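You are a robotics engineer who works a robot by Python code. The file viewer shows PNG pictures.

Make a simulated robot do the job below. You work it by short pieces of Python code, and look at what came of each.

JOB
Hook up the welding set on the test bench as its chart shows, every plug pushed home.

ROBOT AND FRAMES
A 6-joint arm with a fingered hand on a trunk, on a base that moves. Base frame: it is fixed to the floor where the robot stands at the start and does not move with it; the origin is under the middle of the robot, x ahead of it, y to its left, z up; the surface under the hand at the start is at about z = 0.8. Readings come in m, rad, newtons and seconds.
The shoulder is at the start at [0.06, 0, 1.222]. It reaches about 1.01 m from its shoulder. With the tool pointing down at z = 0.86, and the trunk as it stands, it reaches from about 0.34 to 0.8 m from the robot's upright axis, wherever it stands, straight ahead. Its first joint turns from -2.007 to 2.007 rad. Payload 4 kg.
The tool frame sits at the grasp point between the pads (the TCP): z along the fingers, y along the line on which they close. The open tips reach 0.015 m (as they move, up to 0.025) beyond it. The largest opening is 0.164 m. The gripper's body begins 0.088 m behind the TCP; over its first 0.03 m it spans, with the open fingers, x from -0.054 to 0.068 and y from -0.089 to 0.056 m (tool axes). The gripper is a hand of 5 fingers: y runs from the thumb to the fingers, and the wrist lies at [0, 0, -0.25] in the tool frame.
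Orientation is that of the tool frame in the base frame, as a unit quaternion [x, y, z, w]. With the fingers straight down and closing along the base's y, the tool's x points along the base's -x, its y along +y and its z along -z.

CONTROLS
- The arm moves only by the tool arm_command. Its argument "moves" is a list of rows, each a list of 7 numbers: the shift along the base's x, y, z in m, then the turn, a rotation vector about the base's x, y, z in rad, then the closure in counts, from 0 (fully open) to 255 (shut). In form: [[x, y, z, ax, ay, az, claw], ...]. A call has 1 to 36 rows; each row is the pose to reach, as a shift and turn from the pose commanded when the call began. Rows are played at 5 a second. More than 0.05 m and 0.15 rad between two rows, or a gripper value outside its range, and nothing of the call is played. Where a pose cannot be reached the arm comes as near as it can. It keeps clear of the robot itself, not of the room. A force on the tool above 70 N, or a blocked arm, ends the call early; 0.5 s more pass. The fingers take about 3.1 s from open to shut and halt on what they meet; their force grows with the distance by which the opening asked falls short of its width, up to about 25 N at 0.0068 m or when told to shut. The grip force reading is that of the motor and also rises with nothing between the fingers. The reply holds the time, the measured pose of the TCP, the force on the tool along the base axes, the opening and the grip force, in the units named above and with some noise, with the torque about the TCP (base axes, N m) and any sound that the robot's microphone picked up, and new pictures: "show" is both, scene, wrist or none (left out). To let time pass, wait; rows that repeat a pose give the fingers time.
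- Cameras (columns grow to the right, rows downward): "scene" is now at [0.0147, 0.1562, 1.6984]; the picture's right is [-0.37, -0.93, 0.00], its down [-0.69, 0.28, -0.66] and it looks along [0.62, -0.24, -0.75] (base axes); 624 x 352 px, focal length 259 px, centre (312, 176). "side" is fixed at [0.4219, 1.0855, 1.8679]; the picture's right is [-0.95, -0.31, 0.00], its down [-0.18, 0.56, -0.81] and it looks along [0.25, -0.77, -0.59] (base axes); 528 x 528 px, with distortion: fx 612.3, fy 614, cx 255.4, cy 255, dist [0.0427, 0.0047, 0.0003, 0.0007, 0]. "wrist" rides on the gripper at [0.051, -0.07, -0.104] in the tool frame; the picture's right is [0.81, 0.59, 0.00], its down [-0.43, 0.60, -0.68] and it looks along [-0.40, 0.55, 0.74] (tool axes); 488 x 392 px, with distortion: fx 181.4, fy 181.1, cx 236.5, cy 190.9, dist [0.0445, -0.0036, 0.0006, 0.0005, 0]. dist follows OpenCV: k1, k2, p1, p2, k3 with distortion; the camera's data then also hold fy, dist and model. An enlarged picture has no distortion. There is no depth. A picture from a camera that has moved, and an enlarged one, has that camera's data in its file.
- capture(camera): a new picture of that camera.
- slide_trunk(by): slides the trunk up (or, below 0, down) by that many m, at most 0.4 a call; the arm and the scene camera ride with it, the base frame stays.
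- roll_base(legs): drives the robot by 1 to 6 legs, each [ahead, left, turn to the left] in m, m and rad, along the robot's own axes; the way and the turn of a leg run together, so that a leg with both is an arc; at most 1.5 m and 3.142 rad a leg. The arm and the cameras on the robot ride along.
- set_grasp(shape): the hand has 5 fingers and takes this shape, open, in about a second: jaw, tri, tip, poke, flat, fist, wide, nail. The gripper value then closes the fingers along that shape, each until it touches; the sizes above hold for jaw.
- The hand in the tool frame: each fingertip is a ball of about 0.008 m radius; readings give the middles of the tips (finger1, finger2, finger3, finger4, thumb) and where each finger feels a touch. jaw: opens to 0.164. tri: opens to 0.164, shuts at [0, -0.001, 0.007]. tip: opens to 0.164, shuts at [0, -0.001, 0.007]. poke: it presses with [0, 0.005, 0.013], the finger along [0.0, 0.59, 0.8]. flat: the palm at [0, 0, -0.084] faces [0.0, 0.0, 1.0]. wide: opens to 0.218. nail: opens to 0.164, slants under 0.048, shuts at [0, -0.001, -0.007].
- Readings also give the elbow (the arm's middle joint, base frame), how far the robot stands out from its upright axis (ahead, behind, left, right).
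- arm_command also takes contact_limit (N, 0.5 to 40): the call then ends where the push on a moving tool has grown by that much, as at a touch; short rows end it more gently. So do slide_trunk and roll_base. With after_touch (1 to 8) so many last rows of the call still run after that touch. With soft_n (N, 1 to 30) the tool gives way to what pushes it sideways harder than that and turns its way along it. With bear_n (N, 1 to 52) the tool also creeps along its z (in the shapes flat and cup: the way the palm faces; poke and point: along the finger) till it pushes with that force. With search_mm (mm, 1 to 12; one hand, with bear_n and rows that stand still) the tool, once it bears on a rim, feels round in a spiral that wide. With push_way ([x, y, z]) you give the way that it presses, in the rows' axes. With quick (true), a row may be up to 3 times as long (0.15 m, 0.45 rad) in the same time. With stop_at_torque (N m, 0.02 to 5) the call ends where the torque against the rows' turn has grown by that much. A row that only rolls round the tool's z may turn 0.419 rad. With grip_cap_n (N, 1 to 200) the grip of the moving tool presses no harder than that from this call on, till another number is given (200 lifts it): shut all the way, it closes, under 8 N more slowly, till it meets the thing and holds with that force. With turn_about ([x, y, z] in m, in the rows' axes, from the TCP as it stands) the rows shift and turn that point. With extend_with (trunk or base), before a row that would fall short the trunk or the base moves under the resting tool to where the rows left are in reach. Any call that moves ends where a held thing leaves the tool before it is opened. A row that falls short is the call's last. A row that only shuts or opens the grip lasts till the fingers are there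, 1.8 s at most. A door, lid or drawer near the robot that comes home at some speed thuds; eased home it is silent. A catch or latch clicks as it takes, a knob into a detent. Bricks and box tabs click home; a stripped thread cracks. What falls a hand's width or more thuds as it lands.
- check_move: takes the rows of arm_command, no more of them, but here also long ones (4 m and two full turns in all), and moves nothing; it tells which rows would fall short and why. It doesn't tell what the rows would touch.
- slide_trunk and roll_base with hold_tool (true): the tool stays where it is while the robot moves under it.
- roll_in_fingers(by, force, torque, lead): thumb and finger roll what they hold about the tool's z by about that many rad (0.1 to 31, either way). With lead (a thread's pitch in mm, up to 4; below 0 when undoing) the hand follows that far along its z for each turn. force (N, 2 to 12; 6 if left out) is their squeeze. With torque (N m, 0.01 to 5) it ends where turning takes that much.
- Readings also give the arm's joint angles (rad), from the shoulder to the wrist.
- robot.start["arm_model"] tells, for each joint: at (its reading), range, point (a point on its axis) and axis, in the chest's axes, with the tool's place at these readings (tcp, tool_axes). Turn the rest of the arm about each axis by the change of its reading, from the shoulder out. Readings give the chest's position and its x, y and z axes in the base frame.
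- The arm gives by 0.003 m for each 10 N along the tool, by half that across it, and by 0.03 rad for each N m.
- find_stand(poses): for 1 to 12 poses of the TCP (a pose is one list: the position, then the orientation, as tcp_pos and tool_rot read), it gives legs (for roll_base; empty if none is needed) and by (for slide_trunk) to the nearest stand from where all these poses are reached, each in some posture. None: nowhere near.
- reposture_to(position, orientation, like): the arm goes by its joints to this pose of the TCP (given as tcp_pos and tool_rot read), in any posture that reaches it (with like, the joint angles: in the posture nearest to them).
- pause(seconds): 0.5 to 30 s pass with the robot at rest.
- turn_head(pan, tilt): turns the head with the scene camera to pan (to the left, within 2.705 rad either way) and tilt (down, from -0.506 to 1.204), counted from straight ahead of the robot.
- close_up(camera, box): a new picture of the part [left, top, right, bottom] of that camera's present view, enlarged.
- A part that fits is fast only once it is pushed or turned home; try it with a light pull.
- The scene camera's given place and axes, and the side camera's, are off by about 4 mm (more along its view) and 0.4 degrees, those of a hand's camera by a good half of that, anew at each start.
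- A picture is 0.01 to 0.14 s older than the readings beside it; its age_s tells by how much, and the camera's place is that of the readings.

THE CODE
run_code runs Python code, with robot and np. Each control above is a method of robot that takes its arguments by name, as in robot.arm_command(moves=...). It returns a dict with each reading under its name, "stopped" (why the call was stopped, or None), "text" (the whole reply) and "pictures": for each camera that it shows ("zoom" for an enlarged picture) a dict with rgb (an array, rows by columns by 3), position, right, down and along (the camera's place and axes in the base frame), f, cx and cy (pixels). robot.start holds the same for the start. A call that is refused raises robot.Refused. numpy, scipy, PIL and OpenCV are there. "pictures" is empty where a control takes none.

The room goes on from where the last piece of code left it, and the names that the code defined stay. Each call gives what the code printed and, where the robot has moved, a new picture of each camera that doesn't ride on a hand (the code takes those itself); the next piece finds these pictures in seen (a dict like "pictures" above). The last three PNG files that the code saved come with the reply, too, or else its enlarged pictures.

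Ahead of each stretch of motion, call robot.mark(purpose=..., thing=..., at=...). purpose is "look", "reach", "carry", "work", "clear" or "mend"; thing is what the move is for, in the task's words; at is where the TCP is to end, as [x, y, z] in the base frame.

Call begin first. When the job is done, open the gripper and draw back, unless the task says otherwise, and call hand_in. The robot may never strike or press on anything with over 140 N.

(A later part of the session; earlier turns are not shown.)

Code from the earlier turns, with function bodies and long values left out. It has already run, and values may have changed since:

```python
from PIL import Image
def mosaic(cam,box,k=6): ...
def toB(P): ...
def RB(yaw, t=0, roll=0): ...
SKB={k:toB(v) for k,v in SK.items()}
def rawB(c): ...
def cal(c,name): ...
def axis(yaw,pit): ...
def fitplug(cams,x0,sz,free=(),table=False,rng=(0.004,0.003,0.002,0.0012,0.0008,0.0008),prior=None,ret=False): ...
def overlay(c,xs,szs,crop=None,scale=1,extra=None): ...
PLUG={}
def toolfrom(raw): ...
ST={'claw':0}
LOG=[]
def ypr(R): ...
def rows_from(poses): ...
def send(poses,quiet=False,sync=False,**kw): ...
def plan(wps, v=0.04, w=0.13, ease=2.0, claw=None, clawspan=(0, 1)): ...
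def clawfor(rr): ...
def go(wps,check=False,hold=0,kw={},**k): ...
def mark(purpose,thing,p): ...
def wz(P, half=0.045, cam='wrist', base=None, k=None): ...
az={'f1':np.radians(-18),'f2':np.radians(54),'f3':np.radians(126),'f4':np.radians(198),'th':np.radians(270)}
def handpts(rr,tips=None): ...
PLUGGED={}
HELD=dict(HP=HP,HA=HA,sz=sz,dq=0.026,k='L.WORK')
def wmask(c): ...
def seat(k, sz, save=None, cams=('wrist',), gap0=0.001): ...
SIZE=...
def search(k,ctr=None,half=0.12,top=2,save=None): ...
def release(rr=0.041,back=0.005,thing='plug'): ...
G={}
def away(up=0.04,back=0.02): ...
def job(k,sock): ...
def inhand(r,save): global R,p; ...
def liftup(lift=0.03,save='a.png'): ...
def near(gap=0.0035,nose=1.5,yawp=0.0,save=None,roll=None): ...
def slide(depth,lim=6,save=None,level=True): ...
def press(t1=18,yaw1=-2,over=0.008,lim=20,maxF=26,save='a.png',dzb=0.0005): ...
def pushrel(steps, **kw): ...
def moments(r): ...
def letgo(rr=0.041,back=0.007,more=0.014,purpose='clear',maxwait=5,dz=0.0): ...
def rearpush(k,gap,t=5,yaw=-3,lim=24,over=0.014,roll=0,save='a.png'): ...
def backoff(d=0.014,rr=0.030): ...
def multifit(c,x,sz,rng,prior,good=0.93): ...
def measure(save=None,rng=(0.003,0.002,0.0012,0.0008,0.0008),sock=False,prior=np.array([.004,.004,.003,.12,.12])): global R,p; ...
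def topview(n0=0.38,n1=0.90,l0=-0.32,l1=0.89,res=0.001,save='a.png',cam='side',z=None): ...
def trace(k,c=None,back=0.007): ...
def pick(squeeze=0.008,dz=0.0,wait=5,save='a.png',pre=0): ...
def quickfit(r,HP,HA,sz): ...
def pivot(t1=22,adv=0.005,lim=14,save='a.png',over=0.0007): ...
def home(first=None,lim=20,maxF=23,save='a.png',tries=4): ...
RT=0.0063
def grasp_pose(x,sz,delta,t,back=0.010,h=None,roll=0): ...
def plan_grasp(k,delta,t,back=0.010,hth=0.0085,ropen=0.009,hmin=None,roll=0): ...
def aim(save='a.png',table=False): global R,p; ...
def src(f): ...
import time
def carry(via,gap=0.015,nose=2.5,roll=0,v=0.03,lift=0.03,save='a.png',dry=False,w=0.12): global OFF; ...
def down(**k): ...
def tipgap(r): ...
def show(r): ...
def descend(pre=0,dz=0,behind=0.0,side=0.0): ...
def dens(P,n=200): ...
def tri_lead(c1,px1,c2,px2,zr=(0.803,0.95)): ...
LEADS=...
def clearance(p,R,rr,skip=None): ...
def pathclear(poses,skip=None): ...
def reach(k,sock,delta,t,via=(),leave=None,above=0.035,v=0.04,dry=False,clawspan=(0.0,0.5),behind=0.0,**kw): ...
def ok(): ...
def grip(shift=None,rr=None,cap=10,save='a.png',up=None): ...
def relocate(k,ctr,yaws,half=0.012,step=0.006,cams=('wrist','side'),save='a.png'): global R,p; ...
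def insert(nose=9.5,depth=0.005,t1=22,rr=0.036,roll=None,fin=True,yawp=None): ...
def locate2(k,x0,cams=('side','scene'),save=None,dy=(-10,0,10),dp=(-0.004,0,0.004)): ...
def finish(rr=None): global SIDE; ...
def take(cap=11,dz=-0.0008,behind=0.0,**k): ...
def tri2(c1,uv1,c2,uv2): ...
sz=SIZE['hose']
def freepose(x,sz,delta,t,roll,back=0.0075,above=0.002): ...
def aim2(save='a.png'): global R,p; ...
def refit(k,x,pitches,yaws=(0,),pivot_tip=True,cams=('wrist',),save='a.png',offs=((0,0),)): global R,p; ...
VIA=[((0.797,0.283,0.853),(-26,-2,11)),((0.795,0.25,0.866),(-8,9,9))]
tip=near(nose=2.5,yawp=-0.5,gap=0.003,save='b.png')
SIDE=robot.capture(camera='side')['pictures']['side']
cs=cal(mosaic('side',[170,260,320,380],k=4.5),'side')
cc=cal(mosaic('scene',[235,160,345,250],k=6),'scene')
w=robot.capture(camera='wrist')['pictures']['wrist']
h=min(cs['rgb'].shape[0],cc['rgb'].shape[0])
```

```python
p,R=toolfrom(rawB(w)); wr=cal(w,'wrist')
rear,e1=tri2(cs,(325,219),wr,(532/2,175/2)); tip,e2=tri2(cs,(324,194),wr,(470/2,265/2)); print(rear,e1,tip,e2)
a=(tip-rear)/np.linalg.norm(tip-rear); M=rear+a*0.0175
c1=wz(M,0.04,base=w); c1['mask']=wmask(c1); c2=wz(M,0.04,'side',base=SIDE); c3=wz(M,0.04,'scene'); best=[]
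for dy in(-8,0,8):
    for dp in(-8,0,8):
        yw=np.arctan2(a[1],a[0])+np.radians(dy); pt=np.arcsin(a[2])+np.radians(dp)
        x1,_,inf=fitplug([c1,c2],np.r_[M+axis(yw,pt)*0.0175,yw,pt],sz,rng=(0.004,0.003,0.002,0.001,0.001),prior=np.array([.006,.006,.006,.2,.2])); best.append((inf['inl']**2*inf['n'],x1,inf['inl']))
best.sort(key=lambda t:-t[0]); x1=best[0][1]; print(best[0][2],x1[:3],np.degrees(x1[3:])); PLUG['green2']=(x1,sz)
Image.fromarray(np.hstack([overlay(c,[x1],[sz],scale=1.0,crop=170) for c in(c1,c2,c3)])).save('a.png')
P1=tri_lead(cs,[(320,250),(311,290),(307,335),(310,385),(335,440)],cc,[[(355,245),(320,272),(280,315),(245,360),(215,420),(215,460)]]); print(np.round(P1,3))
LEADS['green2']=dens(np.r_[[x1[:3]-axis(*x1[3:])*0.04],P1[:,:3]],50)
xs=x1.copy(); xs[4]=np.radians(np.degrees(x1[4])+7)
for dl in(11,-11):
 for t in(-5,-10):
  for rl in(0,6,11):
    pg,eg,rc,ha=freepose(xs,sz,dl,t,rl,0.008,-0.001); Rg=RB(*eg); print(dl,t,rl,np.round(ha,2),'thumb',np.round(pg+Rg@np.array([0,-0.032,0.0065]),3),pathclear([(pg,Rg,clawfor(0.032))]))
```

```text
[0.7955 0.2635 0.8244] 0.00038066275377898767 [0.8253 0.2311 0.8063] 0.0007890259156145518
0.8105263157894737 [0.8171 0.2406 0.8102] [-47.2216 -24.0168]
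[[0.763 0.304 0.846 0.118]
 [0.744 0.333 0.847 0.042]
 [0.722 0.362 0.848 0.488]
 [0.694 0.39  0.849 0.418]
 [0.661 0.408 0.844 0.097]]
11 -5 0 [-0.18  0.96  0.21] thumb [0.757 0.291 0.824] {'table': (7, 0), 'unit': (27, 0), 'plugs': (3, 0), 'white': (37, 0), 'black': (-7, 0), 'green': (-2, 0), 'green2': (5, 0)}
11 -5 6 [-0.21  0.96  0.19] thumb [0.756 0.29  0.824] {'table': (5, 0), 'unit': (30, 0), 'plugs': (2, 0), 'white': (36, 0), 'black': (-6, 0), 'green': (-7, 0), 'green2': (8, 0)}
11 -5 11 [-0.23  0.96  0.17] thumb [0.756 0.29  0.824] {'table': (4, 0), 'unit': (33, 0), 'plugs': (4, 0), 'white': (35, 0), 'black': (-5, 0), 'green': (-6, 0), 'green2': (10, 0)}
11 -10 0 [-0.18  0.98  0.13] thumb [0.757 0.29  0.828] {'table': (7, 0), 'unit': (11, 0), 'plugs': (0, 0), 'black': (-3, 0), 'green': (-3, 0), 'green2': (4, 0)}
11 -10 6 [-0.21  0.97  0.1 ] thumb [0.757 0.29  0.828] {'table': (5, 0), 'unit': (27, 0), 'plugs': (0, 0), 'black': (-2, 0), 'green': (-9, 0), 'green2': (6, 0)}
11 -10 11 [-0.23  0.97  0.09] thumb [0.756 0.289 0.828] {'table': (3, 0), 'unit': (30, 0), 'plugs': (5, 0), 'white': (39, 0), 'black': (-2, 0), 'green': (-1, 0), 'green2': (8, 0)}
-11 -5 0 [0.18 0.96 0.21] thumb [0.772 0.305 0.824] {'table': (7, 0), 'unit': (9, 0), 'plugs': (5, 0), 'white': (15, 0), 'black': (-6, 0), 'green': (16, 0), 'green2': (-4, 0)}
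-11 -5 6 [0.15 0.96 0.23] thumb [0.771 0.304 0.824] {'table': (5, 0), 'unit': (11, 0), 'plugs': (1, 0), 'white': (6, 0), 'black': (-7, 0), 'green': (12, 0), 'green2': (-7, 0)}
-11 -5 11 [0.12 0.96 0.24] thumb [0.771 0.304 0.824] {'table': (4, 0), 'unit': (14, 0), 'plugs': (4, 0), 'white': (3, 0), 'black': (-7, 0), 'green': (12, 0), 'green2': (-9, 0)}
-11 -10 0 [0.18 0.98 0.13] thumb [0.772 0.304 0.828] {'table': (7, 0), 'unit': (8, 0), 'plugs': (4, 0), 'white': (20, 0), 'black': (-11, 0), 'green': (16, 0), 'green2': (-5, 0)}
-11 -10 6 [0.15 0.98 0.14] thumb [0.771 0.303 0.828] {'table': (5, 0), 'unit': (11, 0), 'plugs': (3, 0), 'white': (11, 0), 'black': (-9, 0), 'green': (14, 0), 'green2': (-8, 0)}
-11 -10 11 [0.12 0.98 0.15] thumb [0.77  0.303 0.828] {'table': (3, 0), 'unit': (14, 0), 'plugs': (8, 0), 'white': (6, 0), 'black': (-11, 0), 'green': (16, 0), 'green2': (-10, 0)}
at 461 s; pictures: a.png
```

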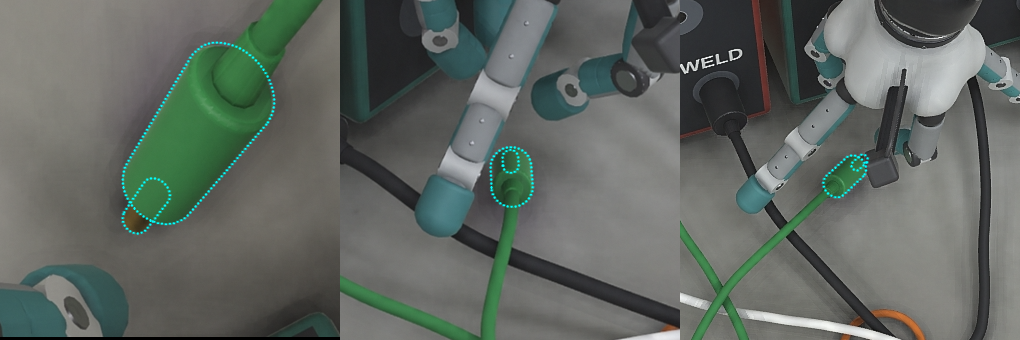

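```python
P5=tri_lead(cs,[(470,128),(510,190),(548,255),(568,295)],cc,[[(506,135),(515,200),(516,290),(513,360),(500,400)]],zr=(0.803,0.87)); print(np.round(P5,3))
P4=tri_lead(cs,[(215,205),(300,260),(360,284),(420,306)],cc,[[(268,190),(300,255),(345,305),(400,362)]],zr=(0.803,0.87)); print(np.round(P4,3))
LEADS['black']=dens(np.r_[[[0.849,0.32,0.857]],P4[:,:3],[(0.67,0.262,0.812),(0.652,0.236,0.811)],P5[::-1,:3],[(0.80,0.15,0.848),(0.849,0.146,0.857)]],120)
def perfinger(pg,Rg,rr,names=('black','green','green2','white')):
    H=handpts(rr); P=pg+H[:,:3]@Rg.T; out={}
    for i,f in enumerate(az):
        s=slice(i*15,i*15+15); d={k:round(float((np.linalg.norm(P[s,None]-LEADS[k][None],axis=2).min(1)-H[s,3]).min()-0.0037)*1000) for k in names if k in LEADS}
        d={k:v for k,v in d.items() if v<12}
        if d: out[f]=d
    return out
for dl in(10,14):
 for t in(-8,-12):
  for rl in(6,10,14):
    pg,eg,rc,ha=freepose(x1,sz,dl,t,rl,0.0075,0.0005); Rg=RB(*eg); cl=clearance(pg,Rg,0.033); print(dl,t,rl,np.round(ha,2),{k:round(cl[k]*1000) for k in('table','unit','plugs')},perfinger(pg,Rg,0.033))
```

```text
[[0.77  0.161 0.842 0.428]
 [0.726 0.179 0.83  0.374]
 [0.684 0.196 0.815 0.299]
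 [0.656 0.214 0.813 0.477]]
[[0.828 0.32  0.854 0.356]
 [0.773 0.31  0.837 0.254]
 [0.741 0.296 0.828 0.167]
 [0.71  0.28  0.819 0.369]]
10 -8 6 [-0.2   0.94  0.26] {'table': 7, 'unit': 27, 'plugs': -2} {'f1': {'green': -10}, 'f4': {'black': 7}, 'th': {'black': -4, 'green2': 5}}
10 -8 10 [-0.23  0.94  0.24] {'table': 5, 'unit': 29, 'plugs': 2} {'f1': {'green': -3}, 'f4': {'black': 0}, 'th': {'black': -3, 'green2': 7}}
10 -8 14 [-0.25  0.94  0.23] {'table': 4, 'unit': 32, 'plugs': 9} {'f1': {'green': 4}, 'f2': {'green2': 11}, 'f4': {'black': -7}, 'th': {'black': -3, 'green2': 8}}
10 -12 6 [-0.2   0.96  0.19] {'table': 6, 'unit': 20, 'plugs': -2} {'f1': {'green': -7}, 'f4': {'black': 10}, 'th': {'black': -1, 'green2': 4}}
10 -12 10 [-0.23  0.96  0.18] {'table': 5, 'unit': 27, 'plugs': 4} {'f1': {'green': 1}, 'f4': {'black': 3}, 'th': {'black': -1, 'green2': 5}}
10 -12 14 [-0.25  0.95  0.16] {'table': 4, 'unit': 29, 'plugs': 11} {'f1': {'green': 9}, 'f2': {'green2': 11}, 'f4': {'black': -5}, 'th': {'black': 0, 'green2': 6}}
14 -8 6 [-0.26  0.93  0.25] {'table': 7, 'unit': 28, 'plugs': 7} {'f1': {'green': -11}, 'f2': {'green2': 11}, 'f4': {'black': 5}, 'th': {'black': -2, 'green2': 9}}
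14 -8 10 [-0.29  0.93  0.24] {'table': 5, 'unit': 30, 'plugs': 10} {'f1': {'green': -4}, 'f2': {'green2': 11}, 'f4': {'black': -2}, 'th': {'black': -1, 'green2': 10}}
14 -8 14 [-0.31  0.93  0.21] {'table': 4, 'unit': 32, 'plugs': 15} {'f1': {'green': 4}, 'f2': {'green2': 10}, 'f4': {'black': -10}, 'th': {'black': -1, 'green2': 11}}
14 -12 6 [-0.26  0.95  0.19] {'table': 6, 'unit': 18, 'plugs': 6} {'f1': {'green': -8}, 'f2': {'green2': 11}, 'f4': {'black': 8}, 'th': {'black': 1, 'green2': 8}}
14 -12 10 [-0.29  0.94  0.17] {'table': 5, 'unit': 27, 'plugs': 10} {'f1': {'green': 0}, 'f2': {'green2': 11}, 'f4': {'black': 1}, 'th': {'black': 1, 'green2': 9}}
14 -12 14 [-0.31  0.94  0.15] {'table': 4, 'unit': 29, 'plugs': 16} {'f1': {'green': 8}, 'f2': {'green2': 10}, 'f4': {'black': -6}, 'th': {'black': 2, 'green2': 10}}
at 461 s; pictures: none, as the robot has not moved
```

```python
def freepose(x,sz,delta,t,roll,back=0.0075,above=0.0005):
    a=axis(*x[3:]); Q=x[:3]-a*(sz[1]-back); e=(np.degrees(x[3])+delta,t,roll); Rg=RB(*e); ha=a@Rg
    rc=(sz[0]+RT)/np.sqrt(1-ha[0]**2)/0.5878; return Q-Rg@np.array([0,0.809*rc,0.0065-above/np.hypot(ha[0],ha[1])]),e,rc,ha
pg,eg,rc,ha=freepose(x1,sz,11,-12,10.5,0.0075); G.update(k='green2',delta=11,t=-12,roll=10.5,back=0.0075,rc=rc,ro=rc+0.0068,h=0.009,pg=pg,eg=eg); Rg=RB(*eg); ST['yaw']=ypr(ST['R'])[0]
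wps=[(ST['p']+[-0.018,0.006,0.022],(2,13,6)),(pg-Rg[:,2]*0.052+[-0.006,-0.006,0],(-26,-6,10)),(pg-Rg[:,2]*0.034,eg)]
poses,_=plan(wps,v=0.025,w=0.11,claw=clawfor(G['ro']),clawspan=(0.2,0.7)); print(len(poses),pathclear(poses[1:]),robot.check_move(moves=rows_from(poses))['text'][:25])
mark('mend',G['thing'],pg); r=go(wps,v=0.025,w=0.11,claw=clawfor(G['ro']),clawspan=(0.2,0.7),hold=1); aim2()
```

```text
11 {'table': (37, 9), 'unit': (20, 0), 'plugs': (36, 0), 'brown': (30, 0), 'black': (27, 9), 'green': (35, 9), 'green2': (15, 9)} every row is in reach
fin
t 463.9 p [0.7851 0.2609 0.8625] ytr [-36.4 -12.   10.2] F [-0.3  0.1 -0.4] w 0.0515 g 0.0 | joints allow a turn about the tool's z of: [2.793, -3.142]
aim green2 d [-0.3 -0.1 -1.2] [-0.8 -0.1] inl 0.99 n 102 track [-0.6  1.8 -3. ]
Q in tool [-0.4 22.7 37.8] want [ 0.  21.7  4.2] axis [-0.251  0.952  0.176]
at 464 s; pictures: scene, side, a.png
```

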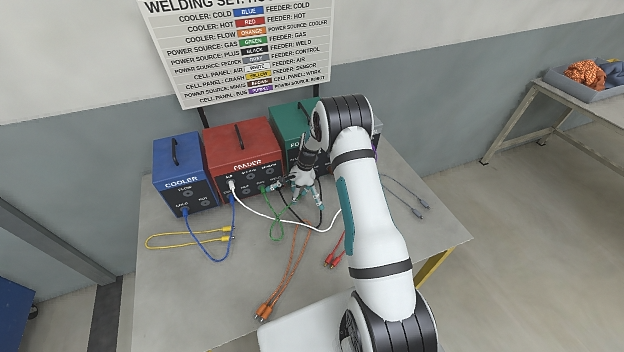

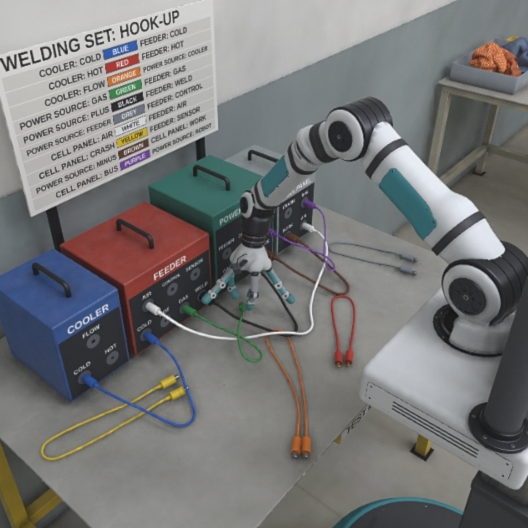

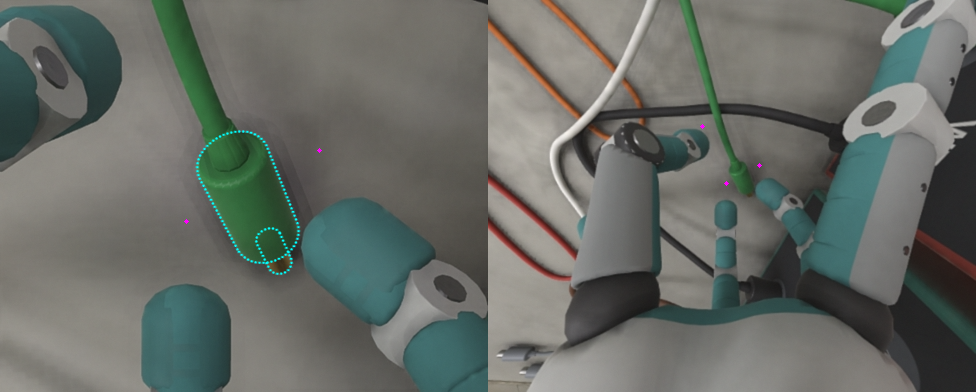

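```python
PLUG['green2']=(G['x'].copy(),sz); pg=G['pg']-G['perr']*0.6; Rg=RB(*G['eg']); c=ST['claw']; mark('reach',G['thing'],pg)
r=send([(pg-Rg[:,2]*h,Rg,c) for h in(0.028,0.021,0.014,0.008,0.004,0.001,0,0)],contact_limit=4); ST['yaw']=G['eg'][0]; show(r); aim2()
```

```text
t 465.9 p [0.7811 0.2694 0.8312] ytr [-36.9 -12.   10.3] F [-0.1 -0.1 -0.2] w 0.0515 g 0.1 | joints allow a turn about the tool's z of: [2.793, -3.142]
   465.9 g 0.1 w 0.0515 gap 38.5 [[113.6, -36.8, -11.2], [18.6, 26.0, 6.2], [-19.9, 26.6, 6.1], [-0.3, -34.4, 6.3]] [] [-0.1 -0.1 -0.2]
aim green2 d [-0.7 -0.5  1.8] [-0.  0.] inl 1.00 n 93 track [-2.1  1.  -1.4]
Q in tool [ 0.6 22.6  4.4] want [ 0.  21.7  4.2] axis [-0.245  0.953  0.176]
at 466 s; pictures: scene, side, a.png
```

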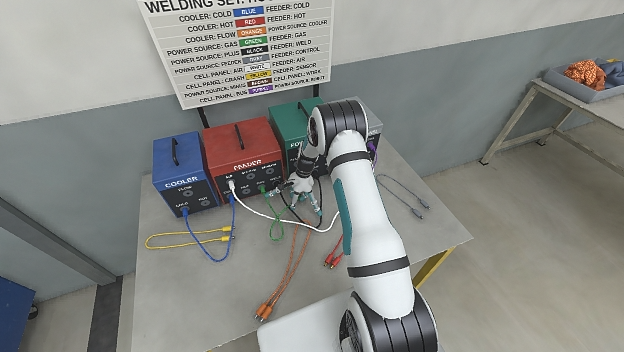

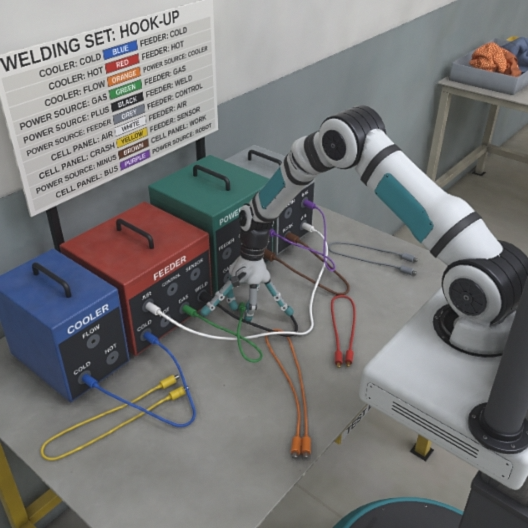

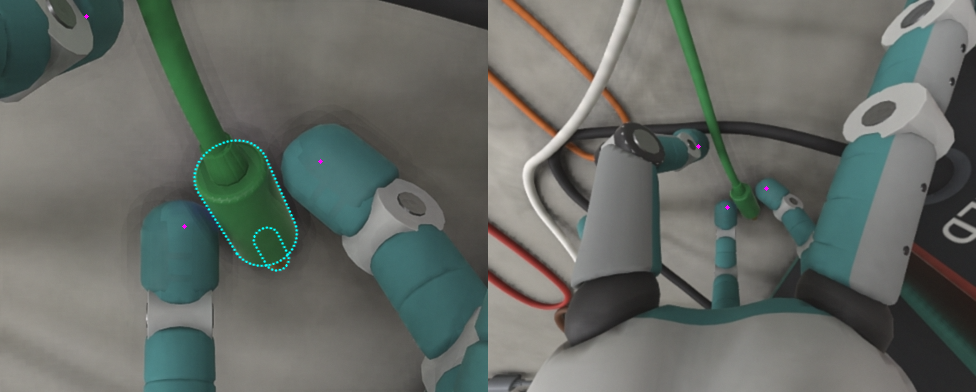

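```python
G.update(t=11,delta=14,h=0.009)
r=grip(shift=R@np.array([0.0005,0.0006,-0.0014]),rr=0.0187,cap=14,up=0.0); print(r['touch'])
```

```text
466.6 g 8.5 w 0.0305 gap 31.3 [[113.6, -36.8, -11.2], [15.5, 20.2, 7.0], [-15.8, 20.2, 6.9], [-0.1, -23.1, 7.1]] [0, 1, 1, 0, 0] [ 0.   0.  -0.3]
   467.5 g 13.9 w 0.0268 gap 29.9 [[98.6, -32.1, -0.4], [16.3, 13.0, 4.9], [-13.2, 8.6, 3.6], [0.7, -9.4, 0.5]] [0, 1, 1, 0, 1] [-0.1  0.5  0.5]
cap 16
   468.2 g 12.7 w 0.0235 gap 28.9 [[91.9, -29.5, 4.3], [16.3, 13.0, 4.9], [-11.0, 4.4, 1.1], [-0.1, -6.1, -1.3]] [0, 1, 1, 0, 1] [ 0.3  0.3 -0.8]
   468.7 g 3.9 w 0.0205 gap 29.0 [[90.2, -28.8, 4.9], [16.1, 13.9, 7.3], [-11.4, 5.6, 3.1], [0.2, -9.2, 1.7]] [0, 1, 1, 0, 1] [-0.7  0.4  0. ]
   469.5 g 0.2 w 0.0213 gap 27.5 [[109.9, -35.6, -8.5], [13.2, 17.6, 8.1], [-13.9, 13.1, 6.4], [-0.2, -20.8, 6.7]] [0, 1, 1, 0, 0] [-0.9  0.2  1.4]
   470.5 g 0.1 w 0.0217 gap 27.0 [[111.4, -35.7, -10.2], [13.5, 16.8, 7.8], [-13.4, 14.5, 7.6], [-0.4, -18.6, 6.6]] [0, 1, 1, 0, 0] [-1.1 -0.   2.2]
hand [-6.  42.5 12.5] [-0.223  0.969  0.109] | inl 1.00 n 42 | yaw/pit [-46.9 -20. ]
dq 27.7 Q [ 0.2 15.6  9.5]
axis below tips 1.8 tips from rear [5.2 9. ]
[None, [0.0088, 0.0164, 0.0099], [-0.008, 0.0171, 0.0116], None, None]
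at 471 s; pictures: scene, side, a.png
```

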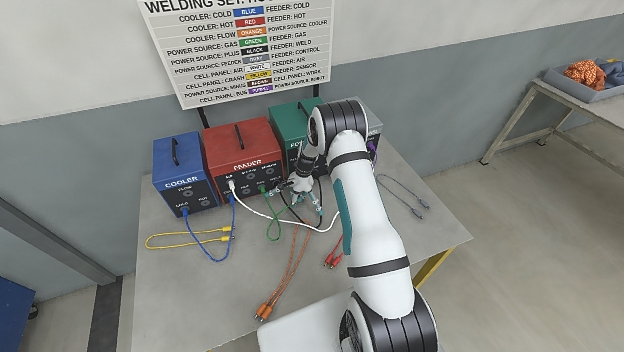

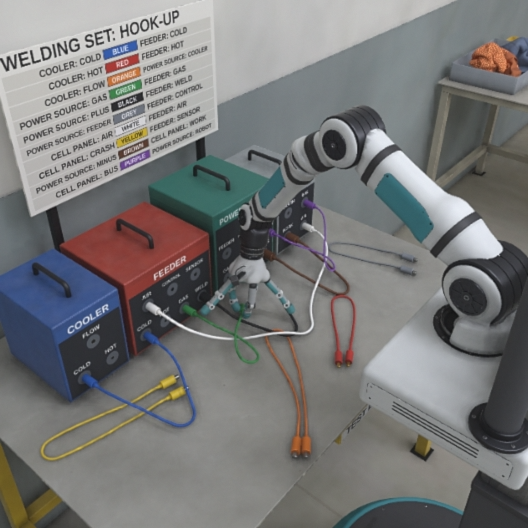

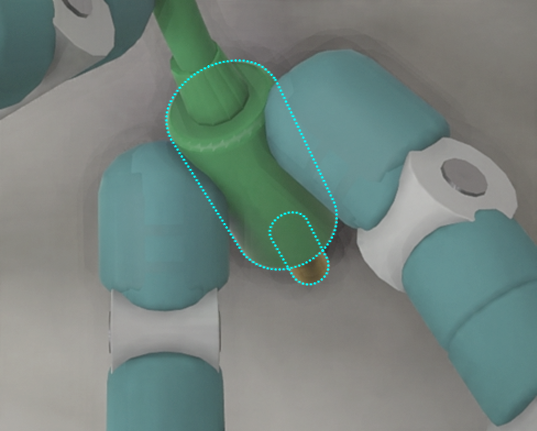

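```python
for i in range(3):
    r=robot.pause(seconds=0.5); show(r); print('     ',r['touch'][1:3])
inhand2=lambda r,save='a.png':(measure(save),print('Q',np.round((HELD['HP']-HELD['HA']*(HELD['HP'][1]-np.mean(np.array(r['fingertips'])[1:3,1]))/HELD['HA'][1])*1000,1),'tips from rear',np.round((np.array(r['fingertips'])[1:3]-HELD['HP']+HELD['HA']*HELD['sz'][1])@HELD['HA']*1000,1)))
inhand2(r)
```

```text
471.1 g 0.1 w 0.021 gap 26.4 [[111.4, -35.7, -10.2], [12.7, 17.0, 8.3], [-13.7, 16.3, 7.3], [0.3, -18.8, 8.3]] [0, 1, 1, 0, 0] [-0.5 -0.9  1.6]
      [[0.009, 0.0158, 0.0105], [-0.0081, 0.0173, 0.0122]]
   471.8 g 0.1 w 0.0209 gap 26.8 [[111.4, -35.7, -10.2], [13.1, 15.7, 7.2], [-13.7, 16.3, 7.3], [-0.3, -19.4, 7.0]] [0, 1, 1, 0, 0] [-0.  -0.2  1.9]
      [[0.0091, 0.015, 0.01], [-0.0074, 0.0171, 0.0118]]
   472.4 g 0.1 w 0.0211 gap 26.8 [[111.4, -35.7, -10.2], [13.1, 15.7, 7.2], [-13.7, 16.3, 7.3], [-0.3, -19.4, 7.0]] [0, 1, 1, 0, 0] [-1.  -2.3  1.6]
      [[0.0083, 0.0148, 0.0087], [-0.0077, 0.017, 0.0124]]
hand [-4.6 42.4 12.7] [-0.171  0.979  0.113] | inl 1.00 n 41 | yaw/pit [-43.6 -19.8]
Q [ 0.  16.   9.6] tips from rear [ 5.2 10.4]
at 472 s; pictures: scene, side, a.png
```

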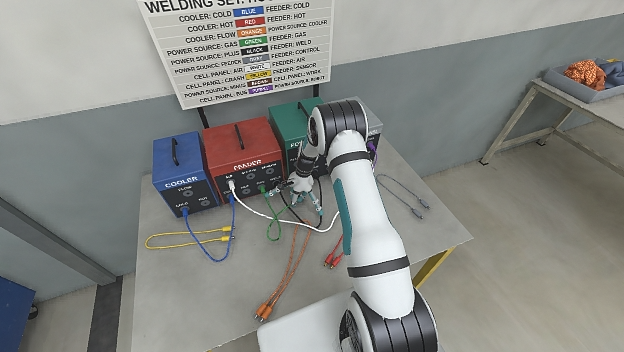

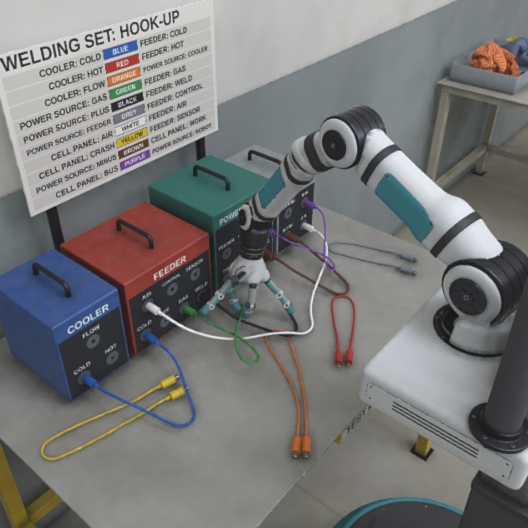

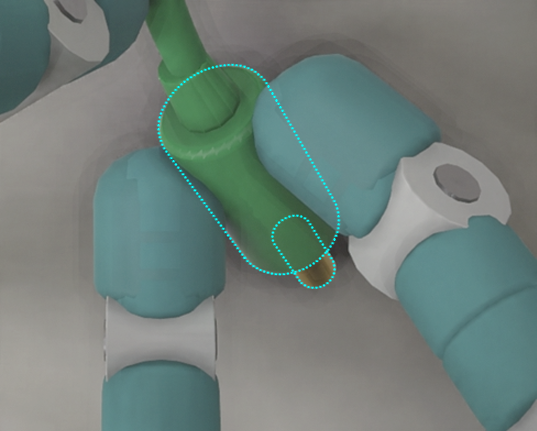

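```python
mark('mend',G['thing'],ST['p']); p0=ST['p'].copy(); c=clawfor(0.0325)
r=send([(p0,ST['R'],c)]*3,quiet=True); show(r)
for i in range(4):
    if 'touch' not in r: break
    r=robot.pause(seconds=0.5); show(r)
x=PLUG['green2'][0]; G.update(t=-12,delta=11); x2=refit('green2',x,(-24,-18),yaws=(-5,3),offs=((0,0),(0.005,-0.004)),save=None or 'b.png'); aim2()
```

```text
473.9 g 0.1 w 0.0537 gap 30.0 [[111.4, -35.7, -10.2], [14.0, 27.4, 5.2], [-15.4, 33.4, 5.3], [0.3, -36.4, 6.9]] [0, 1, 1, 0, 0] [ 0.  -0.1  1.3]
   474.9 g 0.1 w 0.0473 gap 35.3 [[111.4, -35.7, -10.2], [17.5, 25.7, 5.3], [-17.8, 25.2, 6.2], [0.0, -30.5, 6.5]] [] [-0.3 -0.   0.4]
83 1.0 [0.8222 0.2363 0.8113] [-43.3749 -21.9919]
83 1.0 [0.8222 0.2362 0.8112] [-43.363 -22.019]
82 1.0 [0.8222 0.2362 0.8112] [-43.3791 -22.0423]
aim green2 d [ 0.1 -0.1 -0.2] [-0.1 -0.1] inl 0.99 n 78 track [-2.3  1.2 -1.2]
Q in tool [-1.4 28.6  5. ] want [ 0.  21.7  4.2] axis [-0.173  0.973  0.152]
at 475 s; pictures: scene, side, b.png, a.png
```

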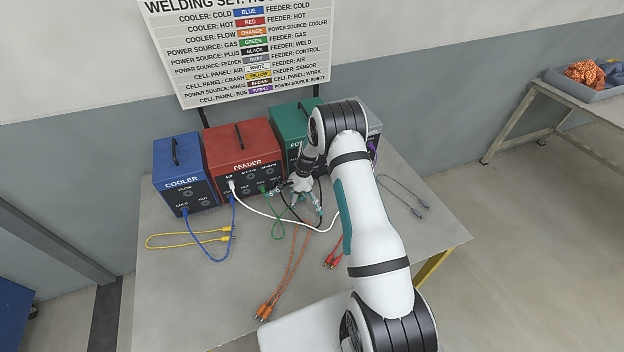

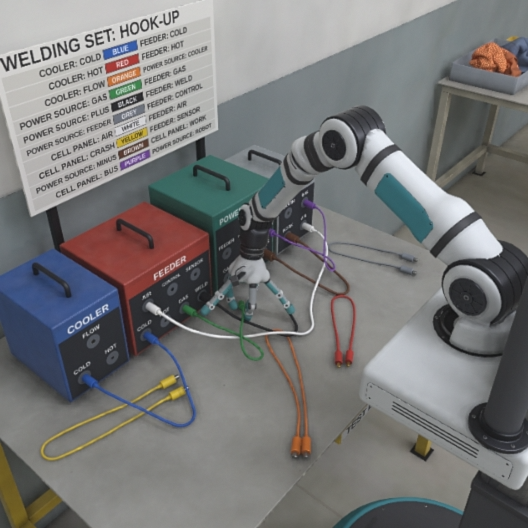

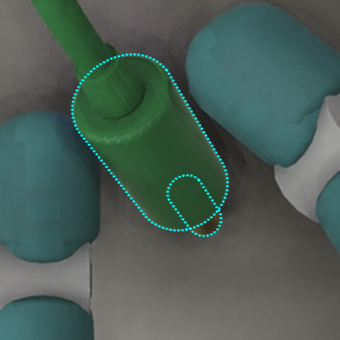

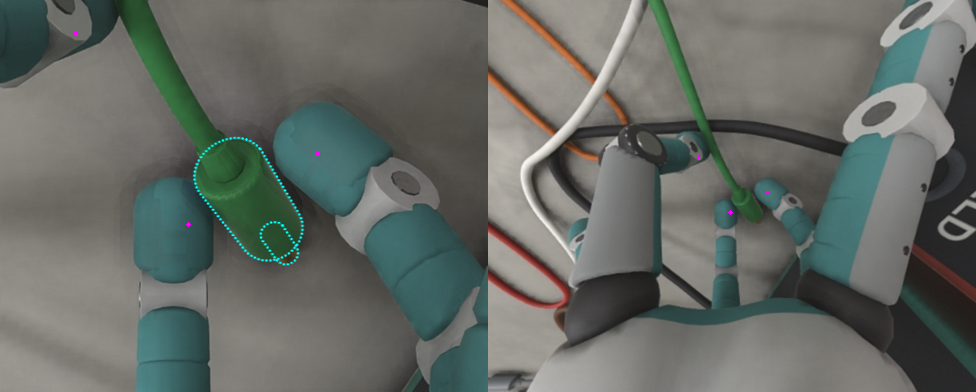

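```python
PLUG['green2']=(G['x'].copy(),sz); d=R@(G['Qt']-np.array([0,0.0220,0.0028])); p0=ST['p'].copy(); cl=clearance(p+d,R,0.032); print({k:round(cl[k]*1000) for k in('table','unit','plugs')},perfinger(p+d,R,0.032))
mark('reach',G['thing'],p+d); r=send([(p0+d*u,ST['R'],ST['claw']) for u in(0.5,0.9,1)],contact_limit=4); aim2(None); e=G['Qt']-np.array([0,0.0220,0.0028])
if np.abs(e).max()<0.0025:
    G.update(t=10,delta=10,h=0.009); r=grip(shift=R@e,rr=0.0208,cap=12,up=0.0); print(r['touch'])
```

```text
{'table': 2, 'unit': 24, 'plugs': 3} {'f1': {'green': 1}, 'f4': {'black': -2}, 'th': {'black': 4, 'green2': 6}}
t 476.2 p [0.7858 0.2661 0.828 ] ytr [-36.9 -12.   10.3] F [-0.8 -0.5  0. ] w 0.0494 g 0.1 | joints allow a turn about the tool's z of: [2.793, -3.142]
aim green2 d [ 1.3  0.3 -1.5] [-0.4 -0.3] inl 0.99 n 94 track [-1.6  2.2 -3.3]
Q in tool [ 0.2 22.8  1.8] want [ 0.  21.7  4.2] axis [-0.178  0.972  0.155]
   476.9 g 11.2 w 0.035 gap 31.9 [[111.4, -35.7, -10.2], [16.2, 22.2, 7.4], [-15.7, 20.7, 6.7], [0.2, -25.5, 7.3]] [0, 1, 1, 0, 0] [ 1.1  0.5 -0.7]
   477.8 g 11.2 w 0.0281 gap 29.6 [[98.3, -31.2, -0.8], [15.9, 14.2, 4.8], [-13.5, 11.0, 4.1], [0.3, -12.2, 1.6]] [0, 1, 1, 0, 0] [-0.3 -0.2 -1.1]
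cap 14
   478.5 g 0.2 w 0.0264 gap 31.5 [[108.8, -35.0, -7.6], [15.0, 17.7, 7.0], [-16.4, 15.5, 7.3], [0.0, -22.8, 8.3]] [0, 1, 1, 0, 0] [-0.4  0.6  0.1]
   479.4 g 0.0 w 0.0257 gap 29.5 [[109.0, -35.7, -7.2], [14.6, 20.2, 8.2], [-14.9, 19.0, 7.4], [0.3, -21.0, 6.9]] [0, 1, 1, 0, 0] [ 0.3 -0.7  0.5]
   480.2 g 0.0 w 0.0265 gap 29.1 [[109.0, -35.7, -7.2], [15.1, 17.2, 7.4], [-14.0, 17.1, 6.5], [0.1, -20.3, 5.8]] [0, 1, 1, 0, 0] [ 0.6  0.1 -0.2]
   481.1 g 0.0 w 0.0254 gap 28.5 [[109.0, -35.7, -7.2], [14.5, 17.2, 8.1], [-14.0, 17.1, 6.5], [-0.1, -20.6, 6.3]] [0, 1, 1, 0, 0] [ 0.4 -0.5  0.7]
hand [-4.3 43.5  8.8] [-0.174  0.966  0.191] | inl 0.97 n 38 | yaw/pit [-43.3 -24.3]
dq 27.2 Q [ 0.4 17.2  3.6]
axis below tips -3.7 tips from rear [ 6.2 10.8]
[None, [0.0103, 0.0151, 0.007], [-0.0086, 0.0179, 0.007], None, None]
at 481 s; pictures: scene, side, a.png
```

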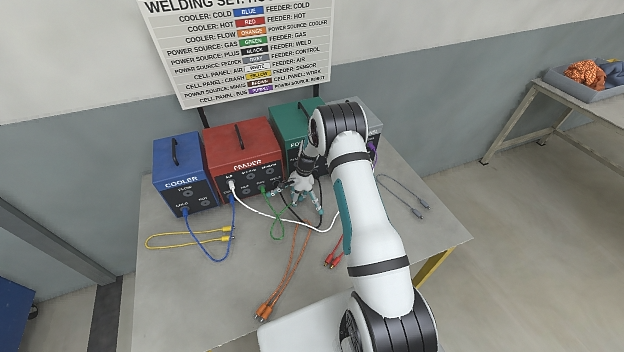

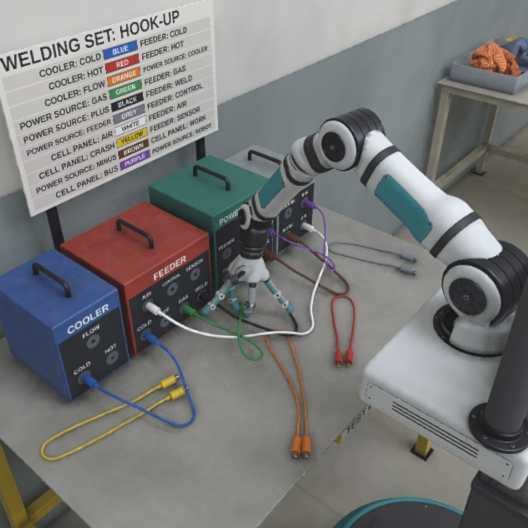

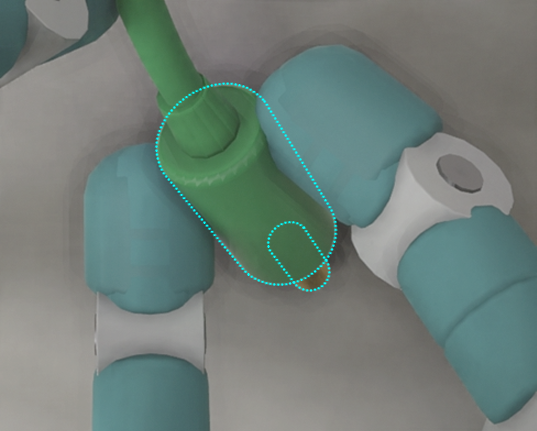

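```python
if 'green2' in LEADS: del LEADS['green2']
def offs(r): return np.round((np.array(r['touch'][1:3])[:,2]-np.array(r['fingertips'])[1:3,2])*1000,1)
VIA=[((0.787,0.262,0.852),(-31,-4,10.3)),((0.795,0.238,0.86),(-10,7,9))]
carry(VIA,nose=4,gap=0.007,v=0.016,w=0.09,lift=0,roll=6,dry=True)
t0=time.time(); r=carry(VIA,nose=4,gap=0.007,v=0.016,w=0.09,lift=0,roll=6,save=None); print('wall',time.time()-t0)
if 'touch' in r:
    print('offs',offs(r)); tip=HELD['x'][:3]+axis(*HELD['x'][3:])*sz[3]-SKB['P.GAS']
    if HELD['inl']>0.85 and np.hypot(tip[1],tip[2])<0.006:
        mark('work',G['thing'],G['dest']); gap=slide(0.0065,level=False,lim=5,save='a.png'); r=LOG[-1]; print('offs',offs(r) if 'touch' in r else None)
```

```text
13 end [0.8189 0.2174 0.8527] [10.5 16.3  6. ] {'table': (29, 9), 'unit': (18, 9), 'plugs': (28, 0), 'brown': (20, 9), 'black': (14, 0), 'green': (18, 0)}
13 end [0.8189 0.2174 0.8527] [10.5 16.3  6. ] {'table': (29, 9), 'unit': (18, 9), 'plugs': (28, 0), 'brown': (20, 9), 'black': (14, 0), 'green': (18, 0)}
t 484.5 p [0.8171 0.2185 0.8523] ytr [10.5 16.4  6.1] F [ 0.6 -0.3  0.9] w 0.0262 g 0.1 | touch: [-, [0.0093, 0.0165, 0.0071], [-0.0086, 0.0179, 0.0067], -, -] ; joints allow a turn about the tool's z of: [3.84, -2.094]
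[[0.0147, 0.0167, 0.0072], [-0.014, 0.0171, 0.0065]]
hand [-4.7 44.2  9.2] [-0.159  0.97   0.186] | inl 1.00 n 37 | yaw/pit [0.6 4.5]
OFF [-1.   1.   0.7] sd [0.2 0.1 0.1] {'F.GAS': (22, 0.24), 'P.GAS': (75, 0.08), 'P.PLUS': (51, 0.09)}
   -> tip-S [-6.5  1.6 -1.6]
dq 28.2
wall 18.84792470932007
offs [-0.1  0.2]
t 486.7 p [0.8295 0.2177 0.8524] ytr [10.5 16.2  6.1] F [-3.2  0.2 -0.1] w 0.0262 g 0.0 | touch: [-, [0.0091, 0.0156, 0.0065], [-0.0086, 0.017, 0.0071], -, -] ; joints allow a turn about the tool's z of: [3.84, -2.094]
[[0.014, 0.0158, 0.0062], [-0.0137, 0.0162, 0.0068]]
OFF [ 1.3 -0.5 -0.1] sd [0.1 0.1 0.1] {'F.GAS': (16, 0.08), 'P.GAS': (36, 0.11), 'P.PLUS': (47, 0.06)}
hand [-4.3 43.9  8.7] [-0.139  0.979  0.152] | inl 1.00 n 39 | face gap 9.7, axis at panel [-0.2 -0.2] yaw/pit [1.7 6.5]
offs [0.3 0.3]
at 487 s; pictures: scene, side, a.png
```

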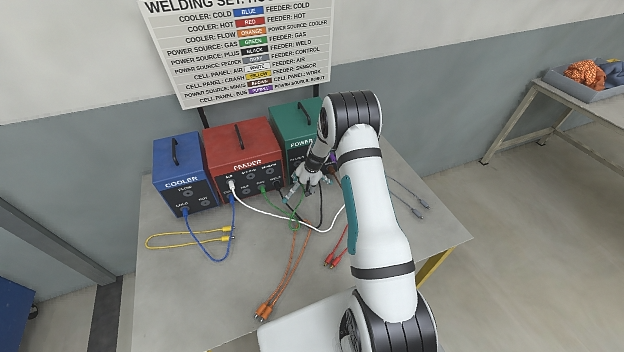

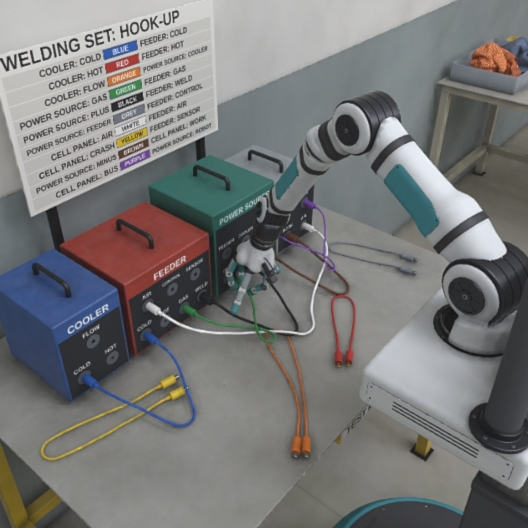

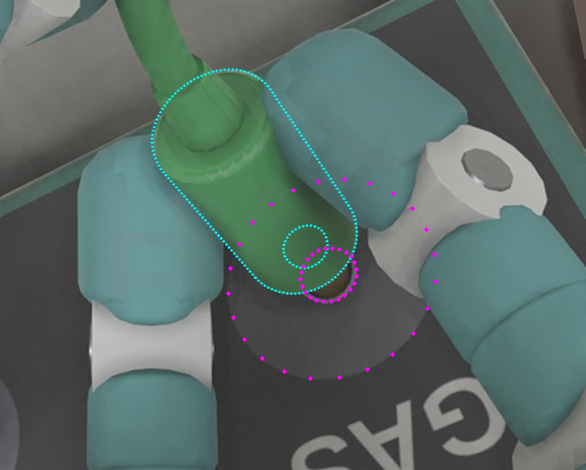

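```python
gap=pivot(t1=22,save='c.png')
print('snap' in LOG[-1]['text'], gap)
if 'snap' not in LOG[-1]['text'] and gap<0.010:
    gap=home(save='c.png'); print('snap' in LOG[-1]['text'], gap)
```

```text
t 488.4 p [0.8332 0.2198 0.8558] ytr [10.2 21.6  5.8] F [-3.4 -0.9 -2.3] w 0.0247 g 0.1 | touch: [-, [0.0092, 0.016, 0.0068], [-0.0091, 0.016, 0.0068], -, -] ; joints allow a turn about the tool's z of: [4.014, -1.92]
[[0.013, 0.0161, 0.006], [-0.0132, 0.0152, 0.0062]]
   moment at socket [-0.03  0.06 -0.02]
OFF [-0.4  1.4  0.1] sd [0.1 0.1 0.1] {'F.GAS': (19, 0.14), 'P.FEEDER': (64, 0.07), 'P.GAS': (26, 0.04), 'P.PLUS': (50, 0.06)}
hand [-5.9 41.4 13.4] [-0.185  0.922  0.339] | inl 1.00 n 34 | face gap 6.3, axis at panel [0.2 0.6] yaw/pit [-0.6  0.2]
False 0.006259390288957278
t 490.1 p [0.8427 0.2192 0.8556] ytr [10.3 21.6  5.9] F [-9.4 -0.6 -0.3] w 0.0266 g 0.0 | touch: [-, [0.0093, 0.0136, 0.005], [-0.009, 0.0124, 0.0059], -, -] ; joints allow a turn about the tool's z of: [4.014, -1.92] ; heard: snap
[[0.0135, 0.0129, 0.006], [-0.0144, 0.0128, 0.005]]
   moment at socket [-0.01  0.03  0.01]
OFF [ 0.9  1.3 -0.4] sd [0.1 0.1 0.1] {'F.GAS': (22, 0.16), 'P.FEEDER': (62, 0.11), 'P.GAS': (24, 0.05), 'P.PLUS': (51, 0.08)}
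hand [-5.3 38.6 12.1] [-0.172  0.929  0.329] | inl 1.00 n 34 | face gap -0.2, axis at panel [-0.1  0.2] yaw/pit [0.4 0.9]
True -0.00023371031136620868
at 490 s; pictures: scene, side, c.png
```

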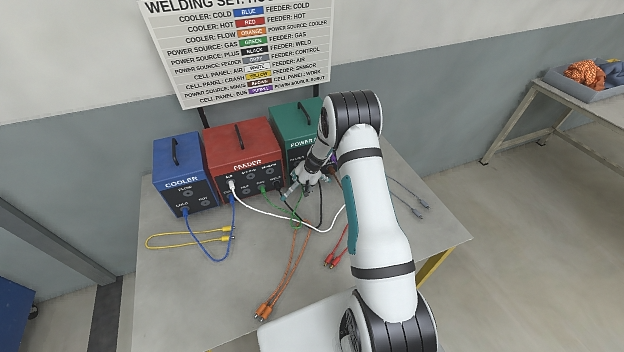

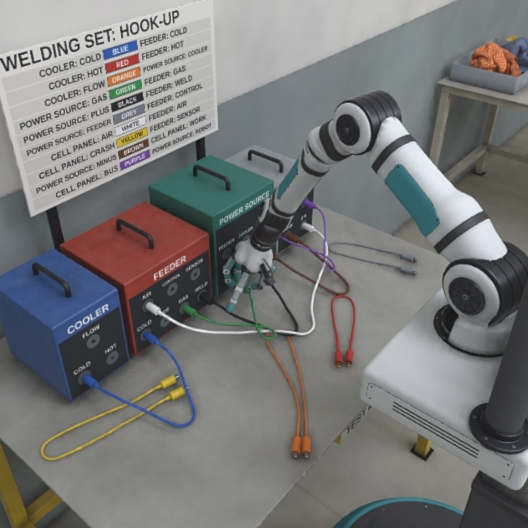

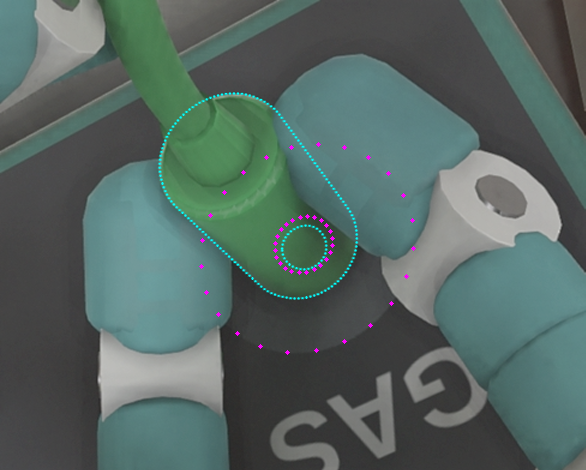

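```python
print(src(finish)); finish(); print(PLUGGED)
```

```text
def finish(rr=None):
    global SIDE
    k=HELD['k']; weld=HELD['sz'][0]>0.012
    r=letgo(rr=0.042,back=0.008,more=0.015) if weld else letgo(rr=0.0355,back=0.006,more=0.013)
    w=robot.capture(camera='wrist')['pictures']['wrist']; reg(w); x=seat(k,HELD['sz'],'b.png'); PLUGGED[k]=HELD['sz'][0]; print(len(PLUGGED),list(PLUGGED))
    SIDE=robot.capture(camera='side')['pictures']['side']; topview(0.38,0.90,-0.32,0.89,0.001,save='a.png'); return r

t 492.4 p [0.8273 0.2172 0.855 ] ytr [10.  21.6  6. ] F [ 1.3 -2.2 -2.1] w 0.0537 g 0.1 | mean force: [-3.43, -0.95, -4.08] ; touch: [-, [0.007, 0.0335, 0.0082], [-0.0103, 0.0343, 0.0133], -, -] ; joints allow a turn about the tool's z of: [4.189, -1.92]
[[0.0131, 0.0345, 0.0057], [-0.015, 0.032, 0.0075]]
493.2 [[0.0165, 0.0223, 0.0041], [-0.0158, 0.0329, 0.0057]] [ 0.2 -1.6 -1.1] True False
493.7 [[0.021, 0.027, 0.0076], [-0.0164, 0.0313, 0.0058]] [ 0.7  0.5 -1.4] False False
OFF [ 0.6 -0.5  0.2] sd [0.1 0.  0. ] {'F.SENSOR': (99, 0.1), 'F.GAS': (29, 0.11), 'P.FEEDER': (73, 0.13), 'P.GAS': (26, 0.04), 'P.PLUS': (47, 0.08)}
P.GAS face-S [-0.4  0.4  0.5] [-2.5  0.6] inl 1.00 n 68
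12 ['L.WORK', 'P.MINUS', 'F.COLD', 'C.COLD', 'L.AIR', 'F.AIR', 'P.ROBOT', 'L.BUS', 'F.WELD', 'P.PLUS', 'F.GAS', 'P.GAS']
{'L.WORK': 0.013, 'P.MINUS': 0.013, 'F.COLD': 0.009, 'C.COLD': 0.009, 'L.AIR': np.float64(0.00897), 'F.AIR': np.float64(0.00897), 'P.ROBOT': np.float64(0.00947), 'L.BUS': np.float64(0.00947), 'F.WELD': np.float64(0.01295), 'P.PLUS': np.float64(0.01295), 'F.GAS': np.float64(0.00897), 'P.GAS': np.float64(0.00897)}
at 494 s; pictures: scene, side, b.png, a.png
```

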